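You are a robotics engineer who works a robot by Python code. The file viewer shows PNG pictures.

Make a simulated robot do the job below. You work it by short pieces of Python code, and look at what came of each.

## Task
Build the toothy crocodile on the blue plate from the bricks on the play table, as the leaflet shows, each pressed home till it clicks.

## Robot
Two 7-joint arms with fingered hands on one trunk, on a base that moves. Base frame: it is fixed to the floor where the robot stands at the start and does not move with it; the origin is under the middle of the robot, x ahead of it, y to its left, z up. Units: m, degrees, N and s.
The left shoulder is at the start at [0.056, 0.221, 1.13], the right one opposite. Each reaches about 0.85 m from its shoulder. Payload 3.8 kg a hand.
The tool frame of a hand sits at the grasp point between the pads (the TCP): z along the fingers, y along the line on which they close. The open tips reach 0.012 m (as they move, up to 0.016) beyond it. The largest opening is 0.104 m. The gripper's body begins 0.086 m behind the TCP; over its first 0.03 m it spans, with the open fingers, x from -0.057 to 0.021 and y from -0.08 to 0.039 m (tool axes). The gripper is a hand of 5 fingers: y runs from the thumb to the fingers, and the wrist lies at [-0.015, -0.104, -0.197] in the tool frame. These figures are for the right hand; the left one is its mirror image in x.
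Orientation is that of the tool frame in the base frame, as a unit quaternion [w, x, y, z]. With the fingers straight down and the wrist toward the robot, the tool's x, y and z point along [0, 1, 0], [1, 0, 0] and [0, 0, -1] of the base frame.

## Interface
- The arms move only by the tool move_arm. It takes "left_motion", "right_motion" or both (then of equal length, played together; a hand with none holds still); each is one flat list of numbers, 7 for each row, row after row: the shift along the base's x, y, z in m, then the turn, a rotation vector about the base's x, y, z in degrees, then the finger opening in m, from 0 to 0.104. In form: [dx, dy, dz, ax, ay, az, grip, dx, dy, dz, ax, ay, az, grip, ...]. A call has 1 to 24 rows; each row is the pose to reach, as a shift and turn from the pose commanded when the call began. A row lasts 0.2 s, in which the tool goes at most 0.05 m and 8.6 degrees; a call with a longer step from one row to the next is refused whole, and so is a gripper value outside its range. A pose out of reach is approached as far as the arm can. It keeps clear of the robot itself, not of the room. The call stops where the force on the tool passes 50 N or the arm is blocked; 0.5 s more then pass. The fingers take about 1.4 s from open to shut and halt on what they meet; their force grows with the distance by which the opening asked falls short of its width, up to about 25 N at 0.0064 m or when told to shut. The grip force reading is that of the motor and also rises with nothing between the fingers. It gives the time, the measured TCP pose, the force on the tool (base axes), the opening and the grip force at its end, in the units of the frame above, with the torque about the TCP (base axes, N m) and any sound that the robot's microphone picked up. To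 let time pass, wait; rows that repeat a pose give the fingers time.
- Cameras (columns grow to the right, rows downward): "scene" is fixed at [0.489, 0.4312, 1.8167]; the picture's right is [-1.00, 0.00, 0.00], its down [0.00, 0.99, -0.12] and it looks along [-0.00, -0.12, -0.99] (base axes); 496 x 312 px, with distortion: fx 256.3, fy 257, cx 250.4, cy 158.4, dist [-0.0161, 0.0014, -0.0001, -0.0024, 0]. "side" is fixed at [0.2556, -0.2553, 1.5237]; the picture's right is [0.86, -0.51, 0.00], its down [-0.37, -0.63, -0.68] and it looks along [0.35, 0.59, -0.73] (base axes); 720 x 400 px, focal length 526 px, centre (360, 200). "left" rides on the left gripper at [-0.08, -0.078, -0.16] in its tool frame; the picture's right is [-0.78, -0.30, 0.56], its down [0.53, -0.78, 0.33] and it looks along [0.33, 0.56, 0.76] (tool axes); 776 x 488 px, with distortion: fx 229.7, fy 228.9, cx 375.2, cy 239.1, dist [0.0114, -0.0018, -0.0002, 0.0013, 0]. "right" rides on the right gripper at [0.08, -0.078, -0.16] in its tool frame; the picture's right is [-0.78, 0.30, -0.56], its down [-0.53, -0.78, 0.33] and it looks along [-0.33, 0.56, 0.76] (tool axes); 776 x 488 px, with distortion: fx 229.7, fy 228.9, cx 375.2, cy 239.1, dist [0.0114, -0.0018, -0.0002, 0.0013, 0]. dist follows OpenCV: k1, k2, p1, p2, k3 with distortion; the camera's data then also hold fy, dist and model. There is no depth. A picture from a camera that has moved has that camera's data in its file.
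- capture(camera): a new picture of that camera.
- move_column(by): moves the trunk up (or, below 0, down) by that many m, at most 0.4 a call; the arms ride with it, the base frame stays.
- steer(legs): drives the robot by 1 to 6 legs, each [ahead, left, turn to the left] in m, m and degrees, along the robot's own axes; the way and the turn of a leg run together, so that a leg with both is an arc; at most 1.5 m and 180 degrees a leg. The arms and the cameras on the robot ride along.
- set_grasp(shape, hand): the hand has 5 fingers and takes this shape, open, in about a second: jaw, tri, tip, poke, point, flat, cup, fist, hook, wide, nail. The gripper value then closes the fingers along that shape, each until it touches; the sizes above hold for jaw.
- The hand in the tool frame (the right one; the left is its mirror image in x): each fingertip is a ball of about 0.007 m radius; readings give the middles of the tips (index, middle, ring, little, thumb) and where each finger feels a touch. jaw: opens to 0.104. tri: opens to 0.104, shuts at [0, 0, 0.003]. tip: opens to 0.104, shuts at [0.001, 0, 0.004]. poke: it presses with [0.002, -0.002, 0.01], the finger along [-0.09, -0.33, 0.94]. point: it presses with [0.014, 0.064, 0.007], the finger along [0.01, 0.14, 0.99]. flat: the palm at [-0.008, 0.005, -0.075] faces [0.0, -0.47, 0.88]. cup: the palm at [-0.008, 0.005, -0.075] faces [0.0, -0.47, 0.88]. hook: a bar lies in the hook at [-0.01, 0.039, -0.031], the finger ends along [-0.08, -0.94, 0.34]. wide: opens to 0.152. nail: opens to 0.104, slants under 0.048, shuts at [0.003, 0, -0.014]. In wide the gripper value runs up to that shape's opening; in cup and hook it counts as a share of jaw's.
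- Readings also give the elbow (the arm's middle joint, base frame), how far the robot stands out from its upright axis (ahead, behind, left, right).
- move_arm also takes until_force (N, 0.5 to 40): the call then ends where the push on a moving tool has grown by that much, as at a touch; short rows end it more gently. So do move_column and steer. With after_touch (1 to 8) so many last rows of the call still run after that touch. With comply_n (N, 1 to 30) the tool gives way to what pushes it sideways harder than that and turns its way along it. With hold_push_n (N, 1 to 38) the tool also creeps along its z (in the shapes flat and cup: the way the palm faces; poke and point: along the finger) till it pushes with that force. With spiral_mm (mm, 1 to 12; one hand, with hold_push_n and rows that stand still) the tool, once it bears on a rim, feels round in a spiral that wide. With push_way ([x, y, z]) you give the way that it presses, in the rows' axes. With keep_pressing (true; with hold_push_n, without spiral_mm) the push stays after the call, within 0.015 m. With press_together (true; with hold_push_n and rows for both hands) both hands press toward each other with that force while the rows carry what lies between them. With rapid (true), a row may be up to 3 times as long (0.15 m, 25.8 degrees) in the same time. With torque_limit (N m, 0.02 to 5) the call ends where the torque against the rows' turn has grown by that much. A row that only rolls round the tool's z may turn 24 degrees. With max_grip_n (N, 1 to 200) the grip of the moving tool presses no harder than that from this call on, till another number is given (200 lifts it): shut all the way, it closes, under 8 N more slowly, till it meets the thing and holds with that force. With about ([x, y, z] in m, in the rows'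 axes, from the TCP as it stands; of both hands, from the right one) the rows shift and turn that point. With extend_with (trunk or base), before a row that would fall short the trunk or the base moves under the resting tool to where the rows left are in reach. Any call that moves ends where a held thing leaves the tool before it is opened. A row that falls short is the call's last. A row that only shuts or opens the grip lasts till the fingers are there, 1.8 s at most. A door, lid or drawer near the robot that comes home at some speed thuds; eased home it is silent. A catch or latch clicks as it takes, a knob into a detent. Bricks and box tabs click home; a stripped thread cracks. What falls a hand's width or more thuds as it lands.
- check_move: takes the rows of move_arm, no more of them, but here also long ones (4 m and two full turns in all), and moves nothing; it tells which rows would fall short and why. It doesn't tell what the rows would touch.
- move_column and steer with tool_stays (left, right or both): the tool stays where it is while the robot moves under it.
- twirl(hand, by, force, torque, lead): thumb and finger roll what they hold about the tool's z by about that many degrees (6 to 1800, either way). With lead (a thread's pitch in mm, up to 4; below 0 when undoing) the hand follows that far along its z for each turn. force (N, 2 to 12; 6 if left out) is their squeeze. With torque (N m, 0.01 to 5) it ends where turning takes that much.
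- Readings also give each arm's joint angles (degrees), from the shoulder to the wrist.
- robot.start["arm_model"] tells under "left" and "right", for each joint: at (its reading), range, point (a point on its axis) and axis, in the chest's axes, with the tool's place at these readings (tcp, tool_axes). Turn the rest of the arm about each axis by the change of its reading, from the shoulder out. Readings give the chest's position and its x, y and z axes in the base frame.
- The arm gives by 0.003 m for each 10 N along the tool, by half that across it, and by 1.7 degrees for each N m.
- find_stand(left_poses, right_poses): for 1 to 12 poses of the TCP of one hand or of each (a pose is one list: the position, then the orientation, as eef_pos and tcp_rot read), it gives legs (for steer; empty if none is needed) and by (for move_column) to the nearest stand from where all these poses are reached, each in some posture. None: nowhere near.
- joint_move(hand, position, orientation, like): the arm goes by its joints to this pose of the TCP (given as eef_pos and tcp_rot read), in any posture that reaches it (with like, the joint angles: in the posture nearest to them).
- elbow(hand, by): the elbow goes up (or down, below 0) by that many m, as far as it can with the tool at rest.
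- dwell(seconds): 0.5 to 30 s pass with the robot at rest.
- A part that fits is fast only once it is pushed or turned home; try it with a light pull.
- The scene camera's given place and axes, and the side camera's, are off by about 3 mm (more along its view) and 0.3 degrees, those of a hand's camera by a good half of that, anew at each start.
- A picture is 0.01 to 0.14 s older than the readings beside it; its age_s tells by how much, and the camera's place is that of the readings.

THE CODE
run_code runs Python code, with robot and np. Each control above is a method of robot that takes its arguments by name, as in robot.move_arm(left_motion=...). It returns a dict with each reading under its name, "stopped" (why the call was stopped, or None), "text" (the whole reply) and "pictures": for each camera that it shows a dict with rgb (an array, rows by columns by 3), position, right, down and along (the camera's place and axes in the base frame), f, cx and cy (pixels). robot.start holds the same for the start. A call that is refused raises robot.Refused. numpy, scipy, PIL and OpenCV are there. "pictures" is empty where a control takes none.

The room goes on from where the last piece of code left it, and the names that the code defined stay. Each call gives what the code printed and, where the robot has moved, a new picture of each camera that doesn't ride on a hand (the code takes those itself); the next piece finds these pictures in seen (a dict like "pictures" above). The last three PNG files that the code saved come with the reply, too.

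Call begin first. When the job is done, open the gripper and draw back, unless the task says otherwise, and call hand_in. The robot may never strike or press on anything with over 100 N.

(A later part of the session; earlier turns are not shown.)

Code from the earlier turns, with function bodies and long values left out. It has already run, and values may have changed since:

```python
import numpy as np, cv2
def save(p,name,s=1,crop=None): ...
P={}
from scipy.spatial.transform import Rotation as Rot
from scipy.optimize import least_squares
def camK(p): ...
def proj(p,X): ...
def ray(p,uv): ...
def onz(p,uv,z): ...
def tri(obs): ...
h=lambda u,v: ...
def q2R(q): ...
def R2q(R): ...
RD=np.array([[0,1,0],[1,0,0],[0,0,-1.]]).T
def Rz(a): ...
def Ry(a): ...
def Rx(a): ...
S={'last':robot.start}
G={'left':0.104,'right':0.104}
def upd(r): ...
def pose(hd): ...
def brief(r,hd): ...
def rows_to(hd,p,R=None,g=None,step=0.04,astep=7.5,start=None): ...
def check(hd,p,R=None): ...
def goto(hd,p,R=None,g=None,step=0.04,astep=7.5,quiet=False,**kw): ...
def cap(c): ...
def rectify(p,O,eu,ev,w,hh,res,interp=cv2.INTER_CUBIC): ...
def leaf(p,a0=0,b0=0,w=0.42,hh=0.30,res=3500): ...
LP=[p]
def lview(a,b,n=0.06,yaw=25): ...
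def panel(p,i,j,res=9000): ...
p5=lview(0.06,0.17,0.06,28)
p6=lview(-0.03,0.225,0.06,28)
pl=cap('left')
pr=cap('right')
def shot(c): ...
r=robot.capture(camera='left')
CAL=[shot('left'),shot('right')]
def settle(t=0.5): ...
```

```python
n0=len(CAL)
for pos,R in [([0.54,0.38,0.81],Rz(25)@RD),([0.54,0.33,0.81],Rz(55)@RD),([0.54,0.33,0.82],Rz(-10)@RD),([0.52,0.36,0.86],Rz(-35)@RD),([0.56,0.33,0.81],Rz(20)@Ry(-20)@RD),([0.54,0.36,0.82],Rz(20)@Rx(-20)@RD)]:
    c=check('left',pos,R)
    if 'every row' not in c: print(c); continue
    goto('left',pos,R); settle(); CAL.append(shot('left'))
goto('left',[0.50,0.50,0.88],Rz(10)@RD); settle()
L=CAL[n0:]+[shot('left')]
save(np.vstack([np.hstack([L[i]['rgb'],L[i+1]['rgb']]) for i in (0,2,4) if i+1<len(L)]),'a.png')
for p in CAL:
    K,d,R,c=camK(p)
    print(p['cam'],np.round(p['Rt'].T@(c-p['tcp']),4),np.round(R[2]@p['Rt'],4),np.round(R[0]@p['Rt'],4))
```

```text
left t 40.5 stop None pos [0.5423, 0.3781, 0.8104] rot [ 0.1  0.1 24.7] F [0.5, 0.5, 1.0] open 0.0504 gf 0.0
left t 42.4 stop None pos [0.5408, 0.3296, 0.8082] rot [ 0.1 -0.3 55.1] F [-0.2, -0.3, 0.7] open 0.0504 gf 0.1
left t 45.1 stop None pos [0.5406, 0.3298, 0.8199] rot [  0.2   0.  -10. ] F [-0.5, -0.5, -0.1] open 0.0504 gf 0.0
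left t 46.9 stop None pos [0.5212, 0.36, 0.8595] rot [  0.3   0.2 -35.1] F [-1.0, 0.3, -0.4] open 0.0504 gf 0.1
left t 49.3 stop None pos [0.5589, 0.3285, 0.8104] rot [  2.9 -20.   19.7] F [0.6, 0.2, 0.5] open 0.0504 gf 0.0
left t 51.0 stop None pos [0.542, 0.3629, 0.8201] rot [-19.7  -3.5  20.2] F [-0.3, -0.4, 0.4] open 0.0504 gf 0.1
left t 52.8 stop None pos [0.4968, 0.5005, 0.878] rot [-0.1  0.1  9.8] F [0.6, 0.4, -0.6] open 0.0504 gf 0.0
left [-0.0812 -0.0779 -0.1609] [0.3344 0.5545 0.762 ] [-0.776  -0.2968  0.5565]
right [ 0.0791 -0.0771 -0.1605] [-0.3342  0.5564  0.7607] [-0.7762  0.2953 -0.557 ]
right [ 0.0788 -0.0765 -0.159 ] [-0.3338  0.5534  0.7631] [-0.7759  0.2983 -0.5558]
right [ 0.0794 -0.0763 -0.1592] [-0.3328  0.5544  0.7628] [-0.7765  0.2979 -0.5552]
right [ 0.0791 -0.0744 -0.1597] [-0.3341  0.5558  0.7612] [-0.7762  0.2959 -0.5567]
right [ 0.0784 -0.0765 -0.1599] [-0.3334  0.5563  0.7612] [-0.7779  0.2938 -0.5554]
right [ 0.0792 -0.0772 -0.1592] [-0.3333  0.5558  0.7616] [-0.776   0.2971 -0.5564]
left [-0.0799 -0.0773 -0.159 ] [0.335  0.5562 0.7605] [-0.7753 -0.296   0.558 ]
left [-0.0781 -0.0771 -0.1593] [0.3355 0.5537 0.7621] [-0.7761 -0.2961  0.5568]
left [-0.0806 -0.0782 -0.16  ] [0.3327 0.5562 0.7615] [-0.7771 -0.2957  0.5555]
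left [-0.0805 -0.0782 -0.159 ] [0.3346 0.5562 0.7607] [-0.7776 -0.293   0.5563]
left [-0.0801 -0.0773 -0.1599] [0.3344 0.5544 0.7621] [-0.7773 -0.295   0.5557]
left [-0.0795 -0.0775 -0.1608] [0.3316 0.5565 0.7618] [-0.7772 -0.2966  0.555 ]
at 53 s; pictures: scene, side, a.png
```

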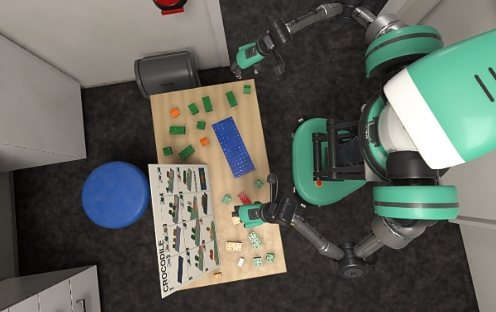

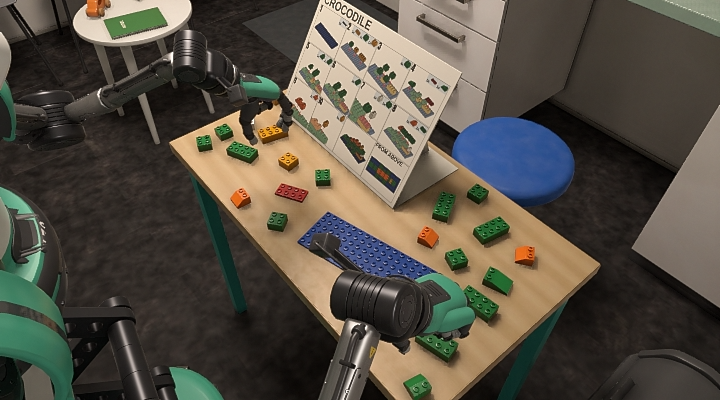

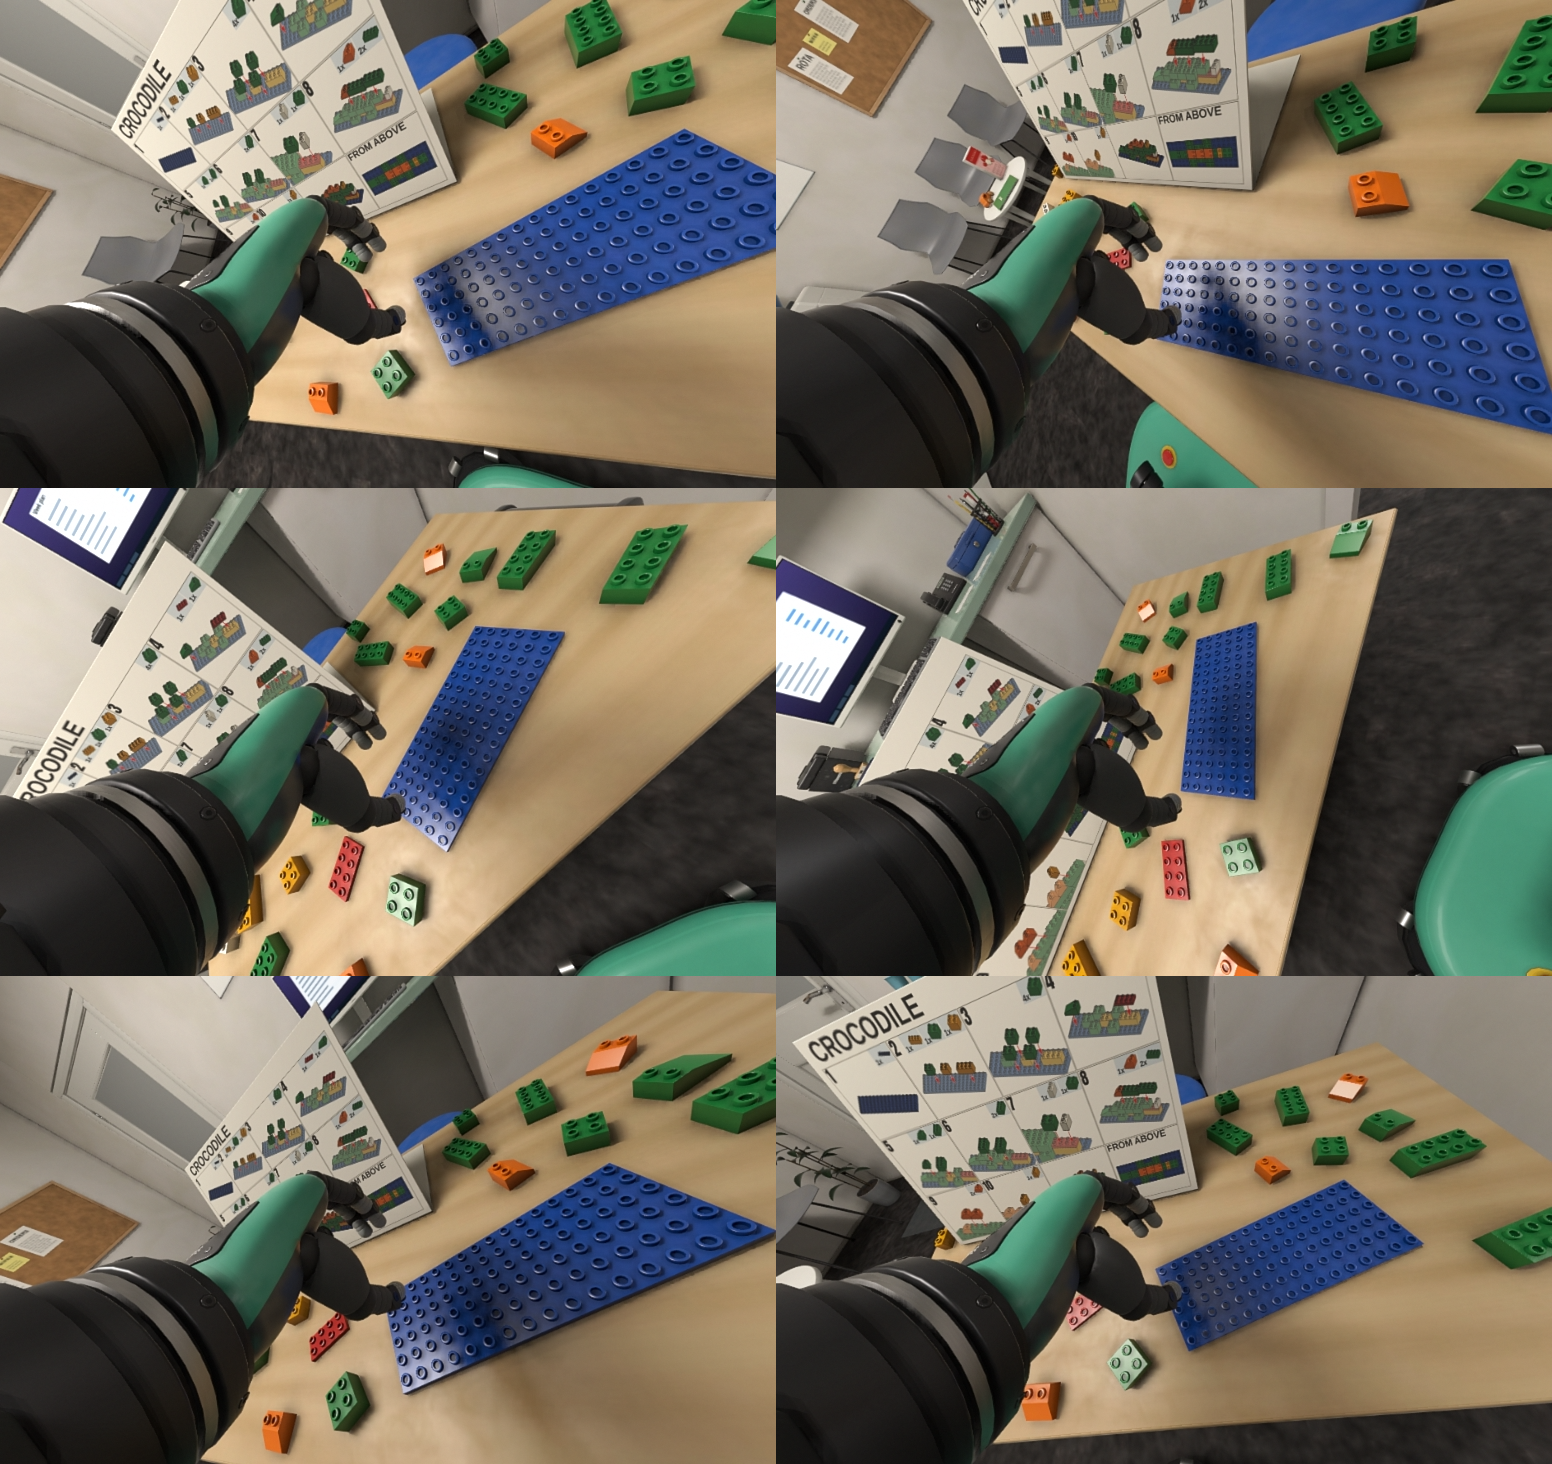

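```python
from scipy.ndimage import map_coordinates
import time
PIT=0.016; BH=0.0192; SH=0.0034; SR=0.0048
def T_(R=np.eye(3),t=(0,0,0)):
    T=np.eye(4);T[:3,:3]=R;T[:3,3]=t;return T
def ap(T,X): return np.asarray(X)@T[:3,:3].T+T[:3,3]
def dT(v): return T_(Rot.from_rotvec(v[3:6]).as_matrix(),v[:3])
def camT(p):
    K,d,R,c=camK(p); return T_(R.T,c)
def pj(p,Y):
    d=p.get('dist',np.zeros(5))
    z=np.maximum(Y[:,2],1e-3)
    x=Y[:,0]/z; y=Y[:,1]/z; r2=np.minimum(x*x+y*y,6)
    k=1+d[0]*r2+d[1]*r2*r2
    xd=x*k+2*d[2]*x*y+d[3]*(r2+2*x*x); yd=y*k+d[2]*(r2+2*y*y)+2*d[3]*x*y
    return np.c_[p['f']*xd+p['cx'],p.get('fy',p['f'])*yd+p['cy']]
class Poly:
    # prism: profile in (u,w), extruded over v in [-hv,hv]
    def __init__(s,prof,hv,studs=()):
        n=len(prof); s.V=np.array([[u,-hv,w] for u,w in prof]+[[u,hv,w] for u,w in prof],float)
        s.F=[list(range(n)),list(range(n,2*n))]+[[i,(i+1)%n,(i+1)%n+n,i+n] for i in range(n)]
        c=s.V.mean(0); s.N=[];s.D=[]
        for f in s.F:
            nn=np.cross(s.V[f[1]]-s.V[f[0]],s.V[f[2]]-s.V[f[0]]);nn/=np.linalg.norm(nn)
            if nn@(s.V[f[0]]-c)<0: nn=-nn
            s.N.append(nn);s.D.append(nn@s.V[f[0]])
        s.N=np.array(s.N);s.D=np.array(s.D)
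        E={}
        for k,f in enumerate(s.F):
            for i in range(len(f)): E.setdefault(tuple(sorted((f[i],f[(i+1)%len(f)]))),[]).append(k)
        s.E=E; s.studs=np.array(studs,float).reshape(-1,3)
    def samples(s,c,ds=0.0015,margin=0.0015):
        vis=s.N@c-s.D>0; X=[];Tn=[];sil=[];eid=[]
        for k,((a,b),fs) in enumerate(s.E.items()):
            nv=int(vis[fs[0]])+int(vis[fs[1]])
            if nv==0: continue
            A,B=s.V[a],s.V[b];L=np.linalg.norm(B-A)
            if L<2*margin+1e-4: continue
            t=np.linspace(margin,L-margin,max(2,int(L/ds)))
            X.append(A+np.outer(t,(B-A)/L));Tn.append(np.tile((B-A)/L,(len(t),1)));sil+= [nv==1]*len(t);eid+=[k]*len(t)
        return np.vstack(X),np.vstack(Tn),np.array(sil),np.array(eid)
    def hit(s,c,X,grow=0.0):
        # does segment c->X pass through the body (before X)?
        d=X-c; num=(s.D+grow)-s.N@c; den=d@s.N.T
        with np.errstate(divide='ignore',invalid='ignore'): t=num/den
        t0=np.where(den<0,t,-np.inf).max(1); t1=np.where(den>0,t,np.inf).min(1)
        return (t0<t1)&(t0<0.995)&(t1>0)
def plate_model(pit=0.016,th=0.003,gap=0.0):
    a=8*pit-gap
    return Poly([(-a,-th),(a,-th),(a,0),(-a,0)],3*pit-gap,[[(i-7.5)*pit,(j-2.5)*pit,0] for i in range(16) for j in range(6)])
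def fimg(p):
    if 'f32' not in p: p['f32']=p['rgb'].astype(np.float32)
    return p['f32']
def profiles(p,uv,nrm,rng,st=0.25):
    s=np.arange(-rng-1.5,rng+1.5+1e-6,st)
    tg=np.c_[-nrm[:,1],nrm[:,0]]
    out=0
    for k in(-0.7,0,0.7):
        q=uv[:,None,:]+s[None,:,None]*nrm[:,None,:]+k*tg[:,None,:]
        out=out+cv2.remap(fimg(p),q[...,0].astype(np.float32),q[...,1].astype(np.float32),cv2.INTER_CUBIC,borderMode=cv2.BORDER_REPLICATE)
    return s,out/3
def plate_edges(p,Tc,M,rng=4,occ=()):
    # Tc: plate in camera
    c=np.linalg.inv(Tc)[:3,3]
    X,Tn,sil,eid=M.samples(c,0.002,0.003); X,Tn,eid=X[sil],Tn[sil],eid[sil]
    Y=ap(Tc,X); uv=pj(p,Y); uv2=pj(p,ap(Tc,X+Tn*1e-3)); t=uv2-uv;t/=np.linalg.norm(t,axis=1)[:,None]+1e-12
    n=np.c_[t[:,1],-t[:,0]]
    inn=pj(p,ap(Tc,X*np.array([.98,.95,1])))-uv
    n*=np.where((n*inn).sum(1)>0,-1,1)[:,None]
    H,W=p['rgb'].shape[:2]
    ok=(uv[:,0]>8)&(uv[:,0]<W-8)&(uv[:,1]>8)&(uv[:,1]<H-8)&(Y[:,2]>0.02)
    for Mo,To in occ:
        Ti=np.linalg.inv(To); ok&=~Mo.hit(ap(Ti,c),ap(Ti,X),0.003)
    X,uv,n,eid=X[ok],uv[ok],n[ok],eid[ok]
    if len(X)==0: return X,uv,n,eid
    s,pr=profiles(p,uv,n,rng+1)
    f=pr[...,0]*0.6+pr[...,1]*0.4   # wood is bright in R,G; plate dark
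    g=f[:,4:]-f[:,:-4]; sg=s[2:-2]
    g2=np.where(np.abs(sg)[None]<=rng,g,-1e9)
    k=np.clip(g2.argmax(1),1,len(sg)-2); I=np.arange(len(k))
    a,b,cc=g[I,k-1],g[I,k],g[I,k+1]
    off=sg[k]+0.25*np.clip(0.5*(a-cc)/(a-2*b+cc-1e-9),-1,1)
    ki=np.clip(k+2-8,0,len(s)-1);ko=np.clip(k+2+8,0,len(s)-1)
    ci,co=pr[I,ki],pr[I,ko]
    ok=(b>12)&(ci[:,2]>ci[:,0]+12)&(co[:,0]>co[:,2]+15)
    return X[ok],(uv+off[:,None]*n)[ok],n[ok],eid[ok]
PL=T_(Rz(-65.5),[0.567,0.249,0.729])
PM=plate_model()
def fit_plate_single(p,Tc,M,occ=(),rngs=(6,3,2,1.5)):
    for rng in rngs:
        X,uv,n,eid=plate_edges(p,Tc,M,rng,occ)
        f=lambda v:((pj(p,ap(Tc@dT(v),X))-uv)*n).sum(1)
        so=least_squares(lambda v:np.r_[f(v),v[:3]/0.02,v[3:]/0.05],np.zeros(6),loss='soft_l1',f_scale=0.3,x_scale=[1e-3]*3+[1e-2]*3)
        e=f(so.x); Tc=Tc@dT(so.x)
    return Tc,(X,uv,n,eid),e
OBS=[]
for p in CAL:
    Tc,ob,e=fit_plate_single(p,np.linalg.inv(camT(p))@PL,PM,rngs=(8,5,3,2,1.5))
    Tw=camT(p)@Tc; OBS.append(ob)
    print(p['cam'],len(e),'rms %.2f'%e.std(),Tw[:3,3].round(4),Rot.from_matrix(Tw[:3,:3]).as_euler('xyz',degrees=True).round(2),len(set(ob[3])))
```

```text
left 352 rms 0.15 [0.5704 0.2516 0.7229] [-2.300e-01  1.000e-02 -6.608e+01] 4
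right 328 rms 0.14 [0.5672 0.2527 0.7234] [  0.52   0.29 -66.14] 4
right 274 rms 0.13 [0.5666 0.2533 0.7226] [  0.26  -0.14 -66.33] 4
right 234 rms 0.15 [0.5681 0.2532 0.7227] [  0.43   1.05 -66.23] 3
right 254 rms 0.21 [0.5679 0.2511 0.723 ] [  0.97   1.69 -65.88] 3
right 287 rms 0.18 [0.5674 0.2535 0.7236] [  0.7   -0.   -66.37] 4
right 285 rms 0.21 [0.5663 0.254  0.7229] [  0.84   0.1  -66.21] 4
left 276 rms 0.50 [0.5708 0.2532 0.7228] [  0.65   0.51 -66.01] 4
left 260 rms 0.27 [0.5672 0.2561 0.7203] [  0.18  -0.45 -66.1 ] 4
left 323 rms 0.29 [0.5704 0.251  0.7229] [ 6.200e-01  3.000e-02 -6.616e+01] 4
left 345 rms 0.14 [0.5694 0.2501 0.7228] [ 9.000e-02  2.000e-02 -6.602e+01] 4
left 205 rms 0.19 [0.5711 0.2523 0.7246] [  0.61   0.29 -65.93] 4
left 336 rms 0.46 [0.5711 0.2526 0.7235] [  0.12   0.   -66.18] 4
at 53 s; pictures: none, as the robot has not moved
```

```python
def joint(CAL,OBS,pit0,th0,x0=None):
    n=len(CAL)
    def unpack(x):
        Tp=T_(Rz(x[3]),x[:3]); return Tp,x[4],x[5],{'left':dT(x[6:12]),'right':dT(x[12:18])},x[18:-1].reshape(n,6),x[-1]
    def res(x):
        Tp,pit,th,HE,dv,bias=unpack(x); out=[]
        for i,(p,(X,uv,nn,eid)) in enumerate(zip(CAL,OBS)):
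            Xs=X*np.array([pit/pit0,pit/pit0,th/th0])
            Tc=np.linalg.inv(camT(p)@HE[p['cam']]@dT(dv[i]))@Tp
            out.append((((pj(p,ap(Tc,Xs))-uv)*nn).sum(1)+bias)/0.5)
        out+= [dv[:,:3].ravel()/0.0007,dv[:,3:].ravel()/0.002,x[6:9]/0.002,x[9:12]/0.004,x[12:15]/0.002,x[15:18]/0.004]
        return np.concatenate(out)
    if x0 is None: x0=np.r_[0.569,0.2525,0.723,-66.1,pit0,th0,np.zeros(13+6*n)]
    sc=np.r_[[1e-3]*3,0.1,1e-4,1e-3,np.tile([1e-3]*6,2+n),0.1]
    so=least_squares(res,x0,x_scale=sc,loss='soft_l1',f_scale=1.0)
    return so.x,unpack(so.x),res(so.x),so
x,(Tp,pit,th,HE,dv,bias),e,so=joint(CAL,OBS,0.016,0.003)
print(x[:6],bias,e[:-100].std()*0.5);print(x[6:18].reshape(4,3).round(4));print((dv*1000).round(1))
OBS=[]
PM=plate_model(pit,th)
for i,p in enumerate(CAL):
    Tc=np.linalg.inv(camT(p)@HE[p['cam']]@dT(dv[i]))@Tp
    OBS.append(plate_edges(p,Tc,PM,1.5))
x,(Tp,pit,th,HE,dv,bias),e,so=joint(CAL,OBS,pit,th,x)
print(x[:6],bias,e[:-100].std()*0.5);print(x[6:18].reshape(4,3).round(4));print((dv*1000).round(1))
C=np.linalg.inv(so.jac.T@so.jac);print(np.sqrt(np.diag(C))[:18].round(5))
```

```text
[ 5.66253602e-01  2.51863353e-01  7.25280396e-01 -6.63008952e+01
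  1.59586778e-02  5.41488506e-03] -0.0715876452747873 0.2664136706219223
[[ 0.0001  0.0021 -0.0034]
 [-0.0001  0.0007  0.003 ]
 [-0.0012  0.0008 -0.0027]
 [-0.0001  0.0082 -0.0005]]
[[ 0.1 -0.1 -0.1  1.3 -0.9  0.8]
 [-0.5  0.2  0.4  0.3 -0.4  1.2]
 [-0.2  0.1 -0.4  1.3  0.1  0.9]
 [ 0.1  0.2 -0.3 -0.6  3.8 -3.7]
 [-0.9  0.  -0.1 -0.1  3.2  0.8]
 [ 0.7 -0.1 -0.1 -0.2 -2.  -1.1]
 [ 0.5 -0.4  0.2 -0.6 -0.9 -0. ]
 [-0.7  0.4  0.7 -0.6  5.5 -0.6]
 [ 0.8 -1.4 -2.7  2.  -3.3  1.5]
 [-0.3  0.1 -0.1 -0.6  1.1 -0.8]
 [ 0.  -0.6 -0.1  1.  -0.3  1.5]
 [-0.2  0.5  0.  -1.  -0.2 -0.3]
 [ 0.3  0.6  0.3 -1.7  0.4 -1. ]]
[ 5.66143157e-01  2.51843366e-01  7.25378493e-01 -6.62971741e+01
  1.59451612e-02  5.25422275e-03] -0.03806689689673891 0.2890706686428556
[[ 0.0006  0.0018 -0.0036]
 [-0.0007 -0.0005  0.0035]
 [-0.0012  0.0007 -0.0028]
 [-0.0004  0.0082 -0.0006]]
[[-0.1  0.  -0.2  1.4 -0.6  0.8]
 [-0.5  0.2  0.4  0.3 -0.3  1.2]
 [-0.2  0.1 -0.3  1.5  0.1  1. ]
 [ 0.2  0.3 -0.3 -0.6  3.6 -3.7]
 [-0.8  0.  -0.2 -0.1  3.1  0.8]
 [ 0.7 -0.1 -0.  -0.3 -2.  -1.1]
 [ 0.4 -0.5  0.2 -0.7 -1.  -0. ]
 [-0.2  0.1  0.3 -2.   3.3 -0.8]
 [ 0.5 -1.2 -2.8  2.4 -3.4  2. ]
 [ 0.2  0.   0.1 -0.4  0.  -0.7]
 [-0.1 -0.4 -0.1  1.3 -0.2  1.3]
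 [-0.4  0.7  0.1 -0.9  0.2 -0.1]
 [ 0.2  0.7  0.3 -1.9  0.5 -1.3]]
[7.0000e-04 6.7000e-04 1.4300e-03 1.4434e-01 7.0000e-05 3.2000e-04
 8.9000e-04 8.7000e-04 1.3500e-03 1.8600e-03 1.6900e-03 2.1000e-03
 1.0200e-03 8.7000e-04 1.3200e-03 2.0300e-03 2.1900e-03 2.0800e-03]
at 53 s; pictures: none, as the robot has not moved
```

```python
def overlay(p,items,crop=None,s=6,pad=14,studs=True,center=None,half=None):
    # items: (Poly, T in camera, colour)
    if center is not None:
        crop=(int(center[0]-half[0]),int(center[1]-half[1]),int(center[0]+half[0]),int(center[1]+half[1]))
    if crop is None:
        uv=pj(p,ap(items[0][1],items[0][0].V)); crop=(int(uv[:,0].min()-pad),int(uv[:,1].min()-pad),int(uv[:,0].max()+pad),int(uv[:,1].max()+pad))
    x0,y0,x1,y1=crop
    A=np.array([[s,0,(-x0+.5)*s-.5],[0,s,(-y0+.5)*s-.5]],float)
    im=cv2.warpAffine(p['rgb'],A,(int((x1-x0)*s),int((y1-y0)*s)),flags=cv2.INTER_CUBIC)
    def pts(Y): return pj(p,Y)@A[:,:2].T+A[:,2]
    for M,Tc,col in items:
        c=np.linalg.inv(Tc)[:3,3]
        X,_,_,_=M.samples(c,0.0012,0.0)
        if studs and len(M.studs):
            a=np.linspace(0,2*np.pi,14,endpoint=False)
            ring=np.c_[SR*np.cos(a),SR*np.sin(a),0*a+SH]
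            X=np.vstack([X,(M.studs[:,None]+ring[None]).reshape(-1,3)])
        Y=ap(Tc,X);Y=Y[Y[:,2]>0.02]
        for q in pts(Y):
            if abs(q).max()<1e4: cv2.circle(im,(int(round(q[0]*16)),int(round(q[1]*16))),14,col,-1,cv2.LINE_AA,4)
    return im
def tile(ims,cols=2):
    H=max(i.shape[0] for i in ims);W=max(i.shape[1] for i in ims)
    rows=(len(ims)+cols-1)//cols; out=np.zeros((rows*H,cols*W,3),np.uint8)
    for k,i in enumerate(ims): out[k//cols*H:k//cols*H+i.shape[0],k%cols*W:k%cols*W+i.shape[1]]=i
    return out
PM=plate_model(pit,th)
def Tc_(i): return np.linalg.inv(camT(CAL[i])@HE[CAL[i]['cam']]@dT(dv[i]))@Tp
save(overlay(CAL[11],[(PM,Tc_(11),(255,255,0))],crop=(380,180,776,430),s=4),'a.png')
save(overlay(CAL[8],[(PM,Tc_(8),(255,255,0))],crop=(380,170,776,450),s=4),'b.png')
save(overlay(CAL[5],[(PM,Tc_(5),(255,255,0))],crop=(10,140,390,380),s=4),'c.png')
```

```text
at 53 s; pictures: a.png, b.png, c.png
```

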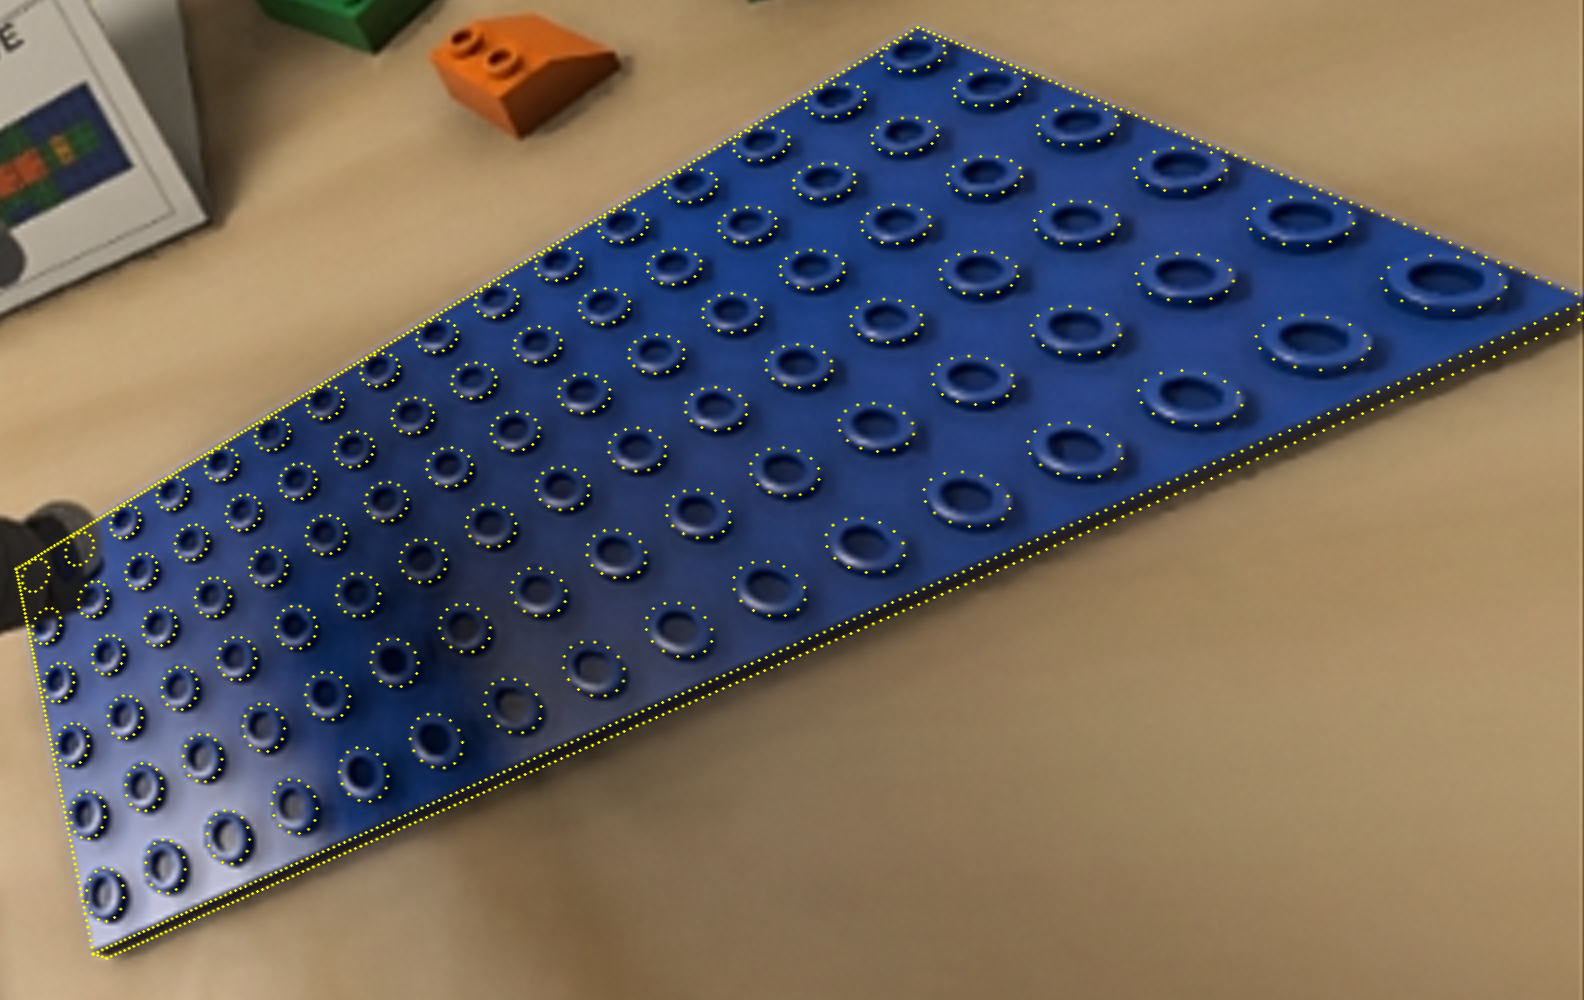

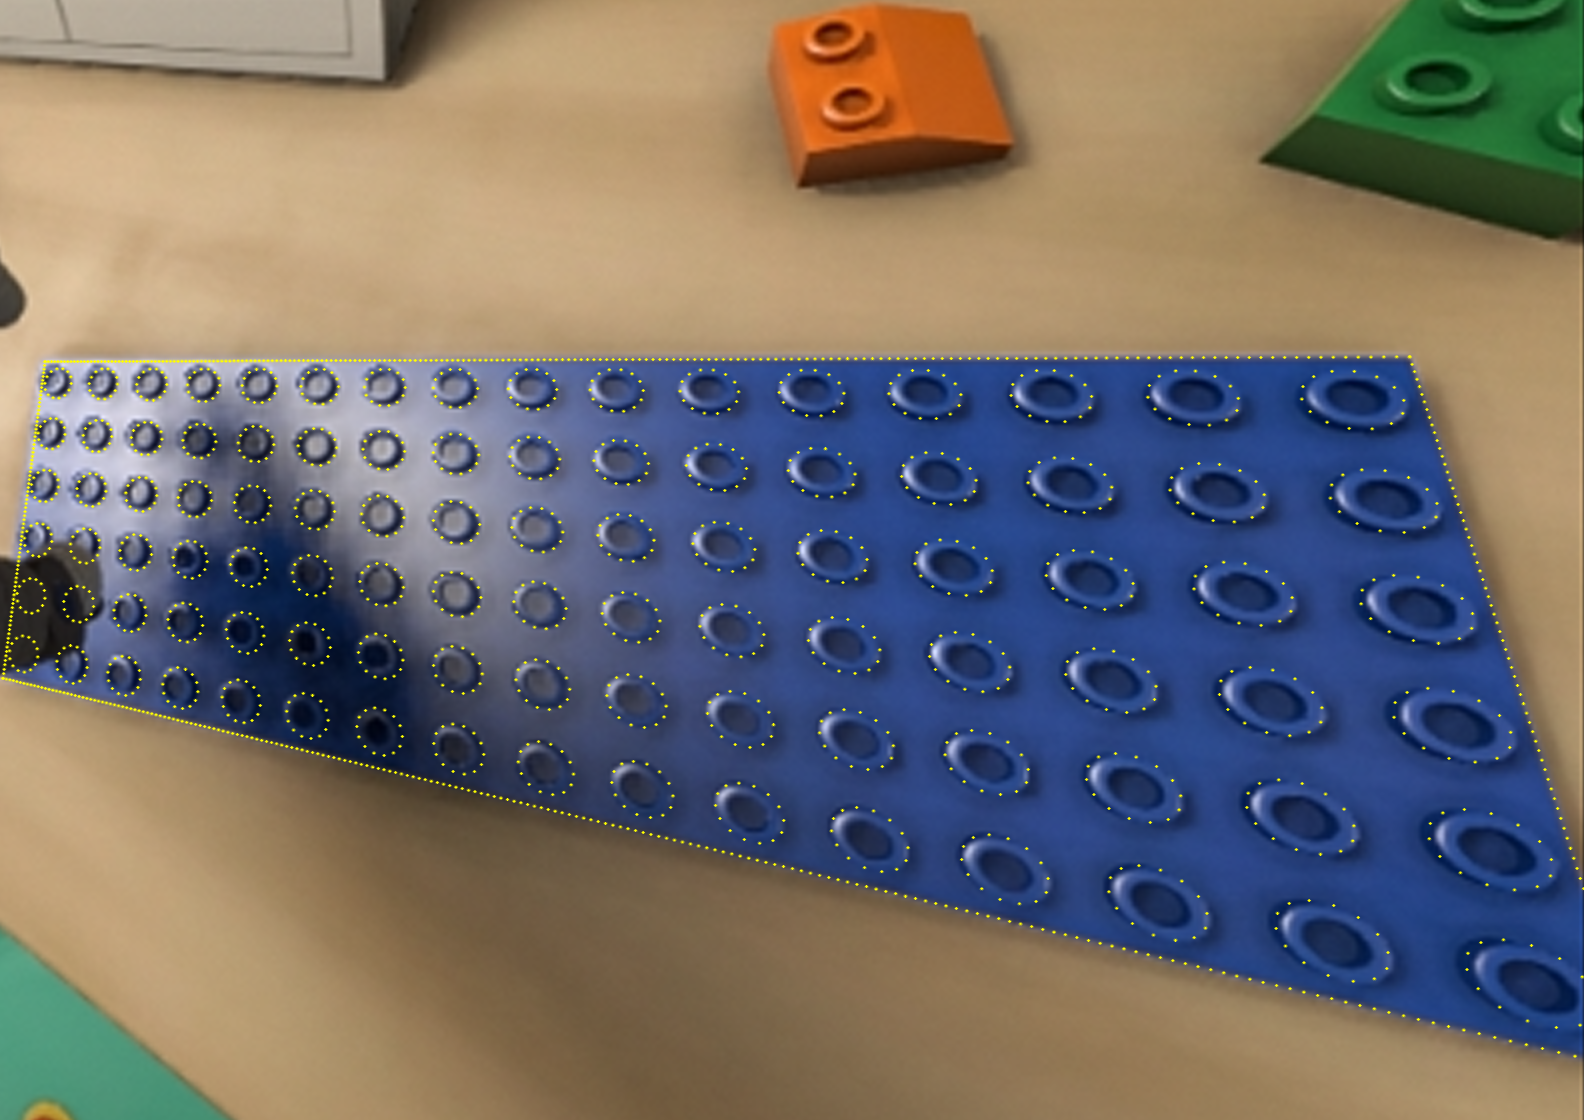

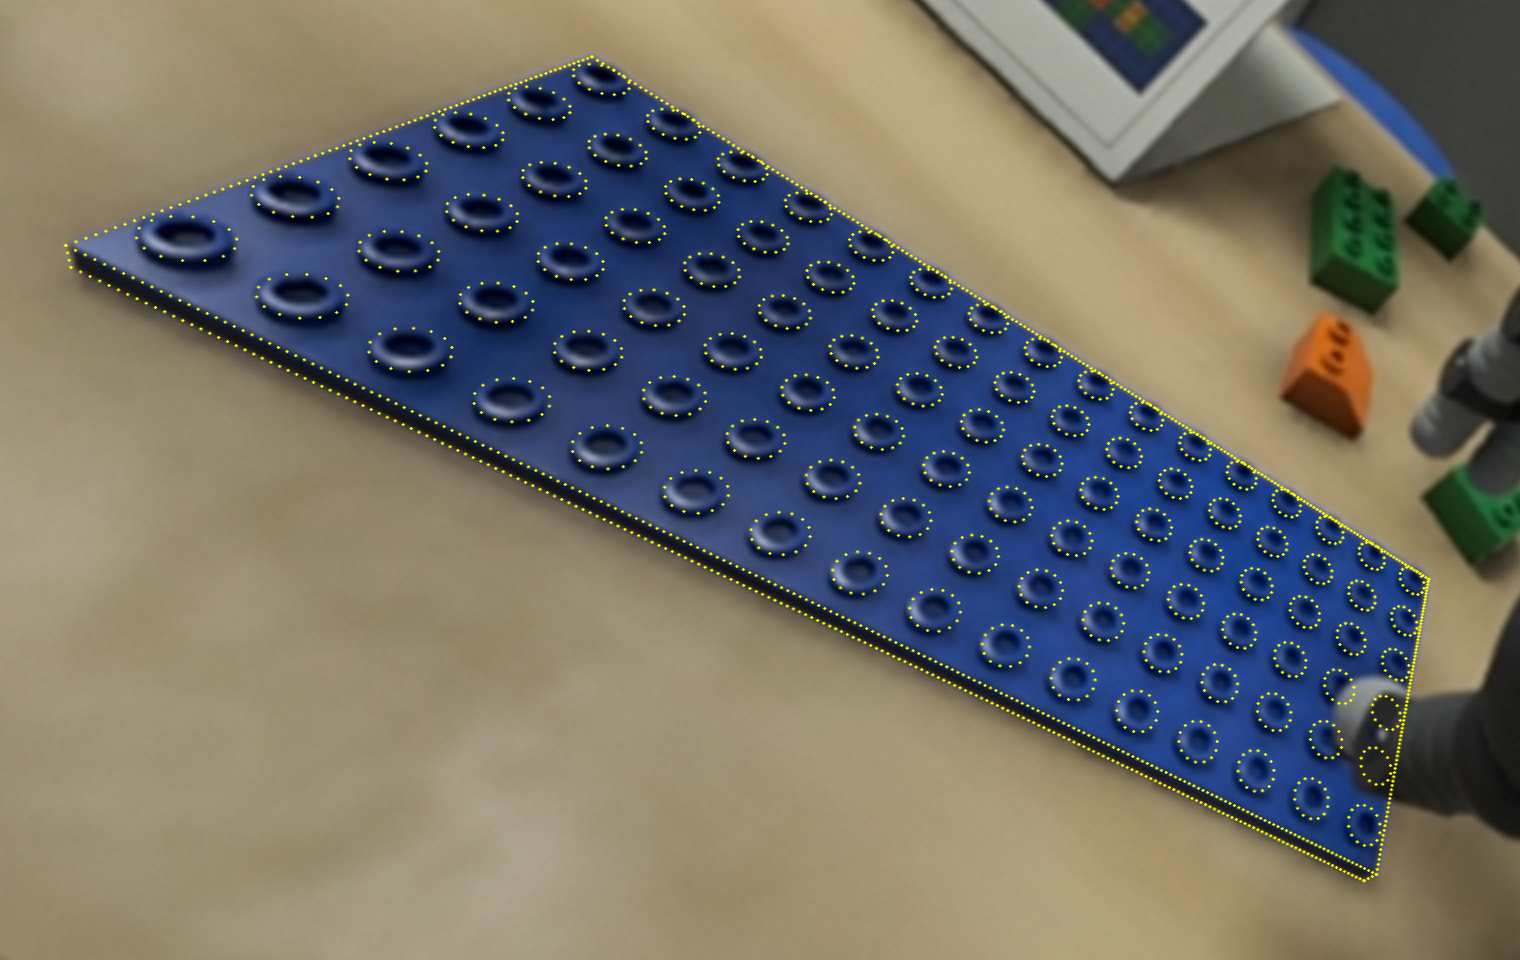

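```python
PL=Tp.copy(); PIT=0.016
ZT=PL[2,3]-0.0058
def camC(p):
    return camT(p)@HE[p['cam']] if p.get('cam') in HE else camT(p)
def topview(p,z,x0,x1,y0,y1,res=2500,Tw=None,grid=True):
    Tw=camC(p) if Tw is None else Tw
    ny,nx=int((y1-y0)*res),int((x1-x0)*res)
    a,b=np.meshgrid(np.arange(ny)/res,np.arange(nx)/res)
    X=np.c_[(x1-b).ravel(),(y1-a).ravel(),np.full(a.size,z)]
    Y=ap(np.linalg.inv(Tw),X); uv=pj(p,Y).astype(np.float32); uv[(Y[:,2]<0.01)|(np.hypot(Y[:,0],Y[:,1])>2.2*Y[:,2])]=-50
    uv=uv.reshape(nx,ny,2); im=cv2.remap(p['rgb'],uv[...,0],uv[...,1],cv2.INTER_CUBIC)
    if grid:
        for xx in np.arange(np.ceil(x0/0.05)*0.05,x1,0.05):
            r=int((x1-xx)*res); cv2.line(im,(0,r),(ny,r),(0,0,255),1); cv2.putText(im,'%.2f'%xx,(2,r-3),0,0.5,(255,0,0),1)
        for yy in np.arange(np.ceil(y0/0.05)*0.05,y1,0.05):
            c=int((y1-yy)*res); cv2.line(im,(c,0),(c,nx),(0,0,255),1); cv2.putText(im,'%.2f'%yy,(c+2,14),0,0.5,(255,0,0),1)
    return im
save(topview(CAL[0],ZT+BH,0.35,0.95,-0.08,0.40,2200),'a.png')
save(topview(LP[0]|{'cam':'left'},ZT+BH,0.33,0.70,0.33,0.83,2500),'b.png')
save(topview(P['side'],ZT+BH,0.33,0.95,-0.08,0.83,1600),'c.png')
```

```text
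at 53 s; pictures: a.png, b.png, c.png
```

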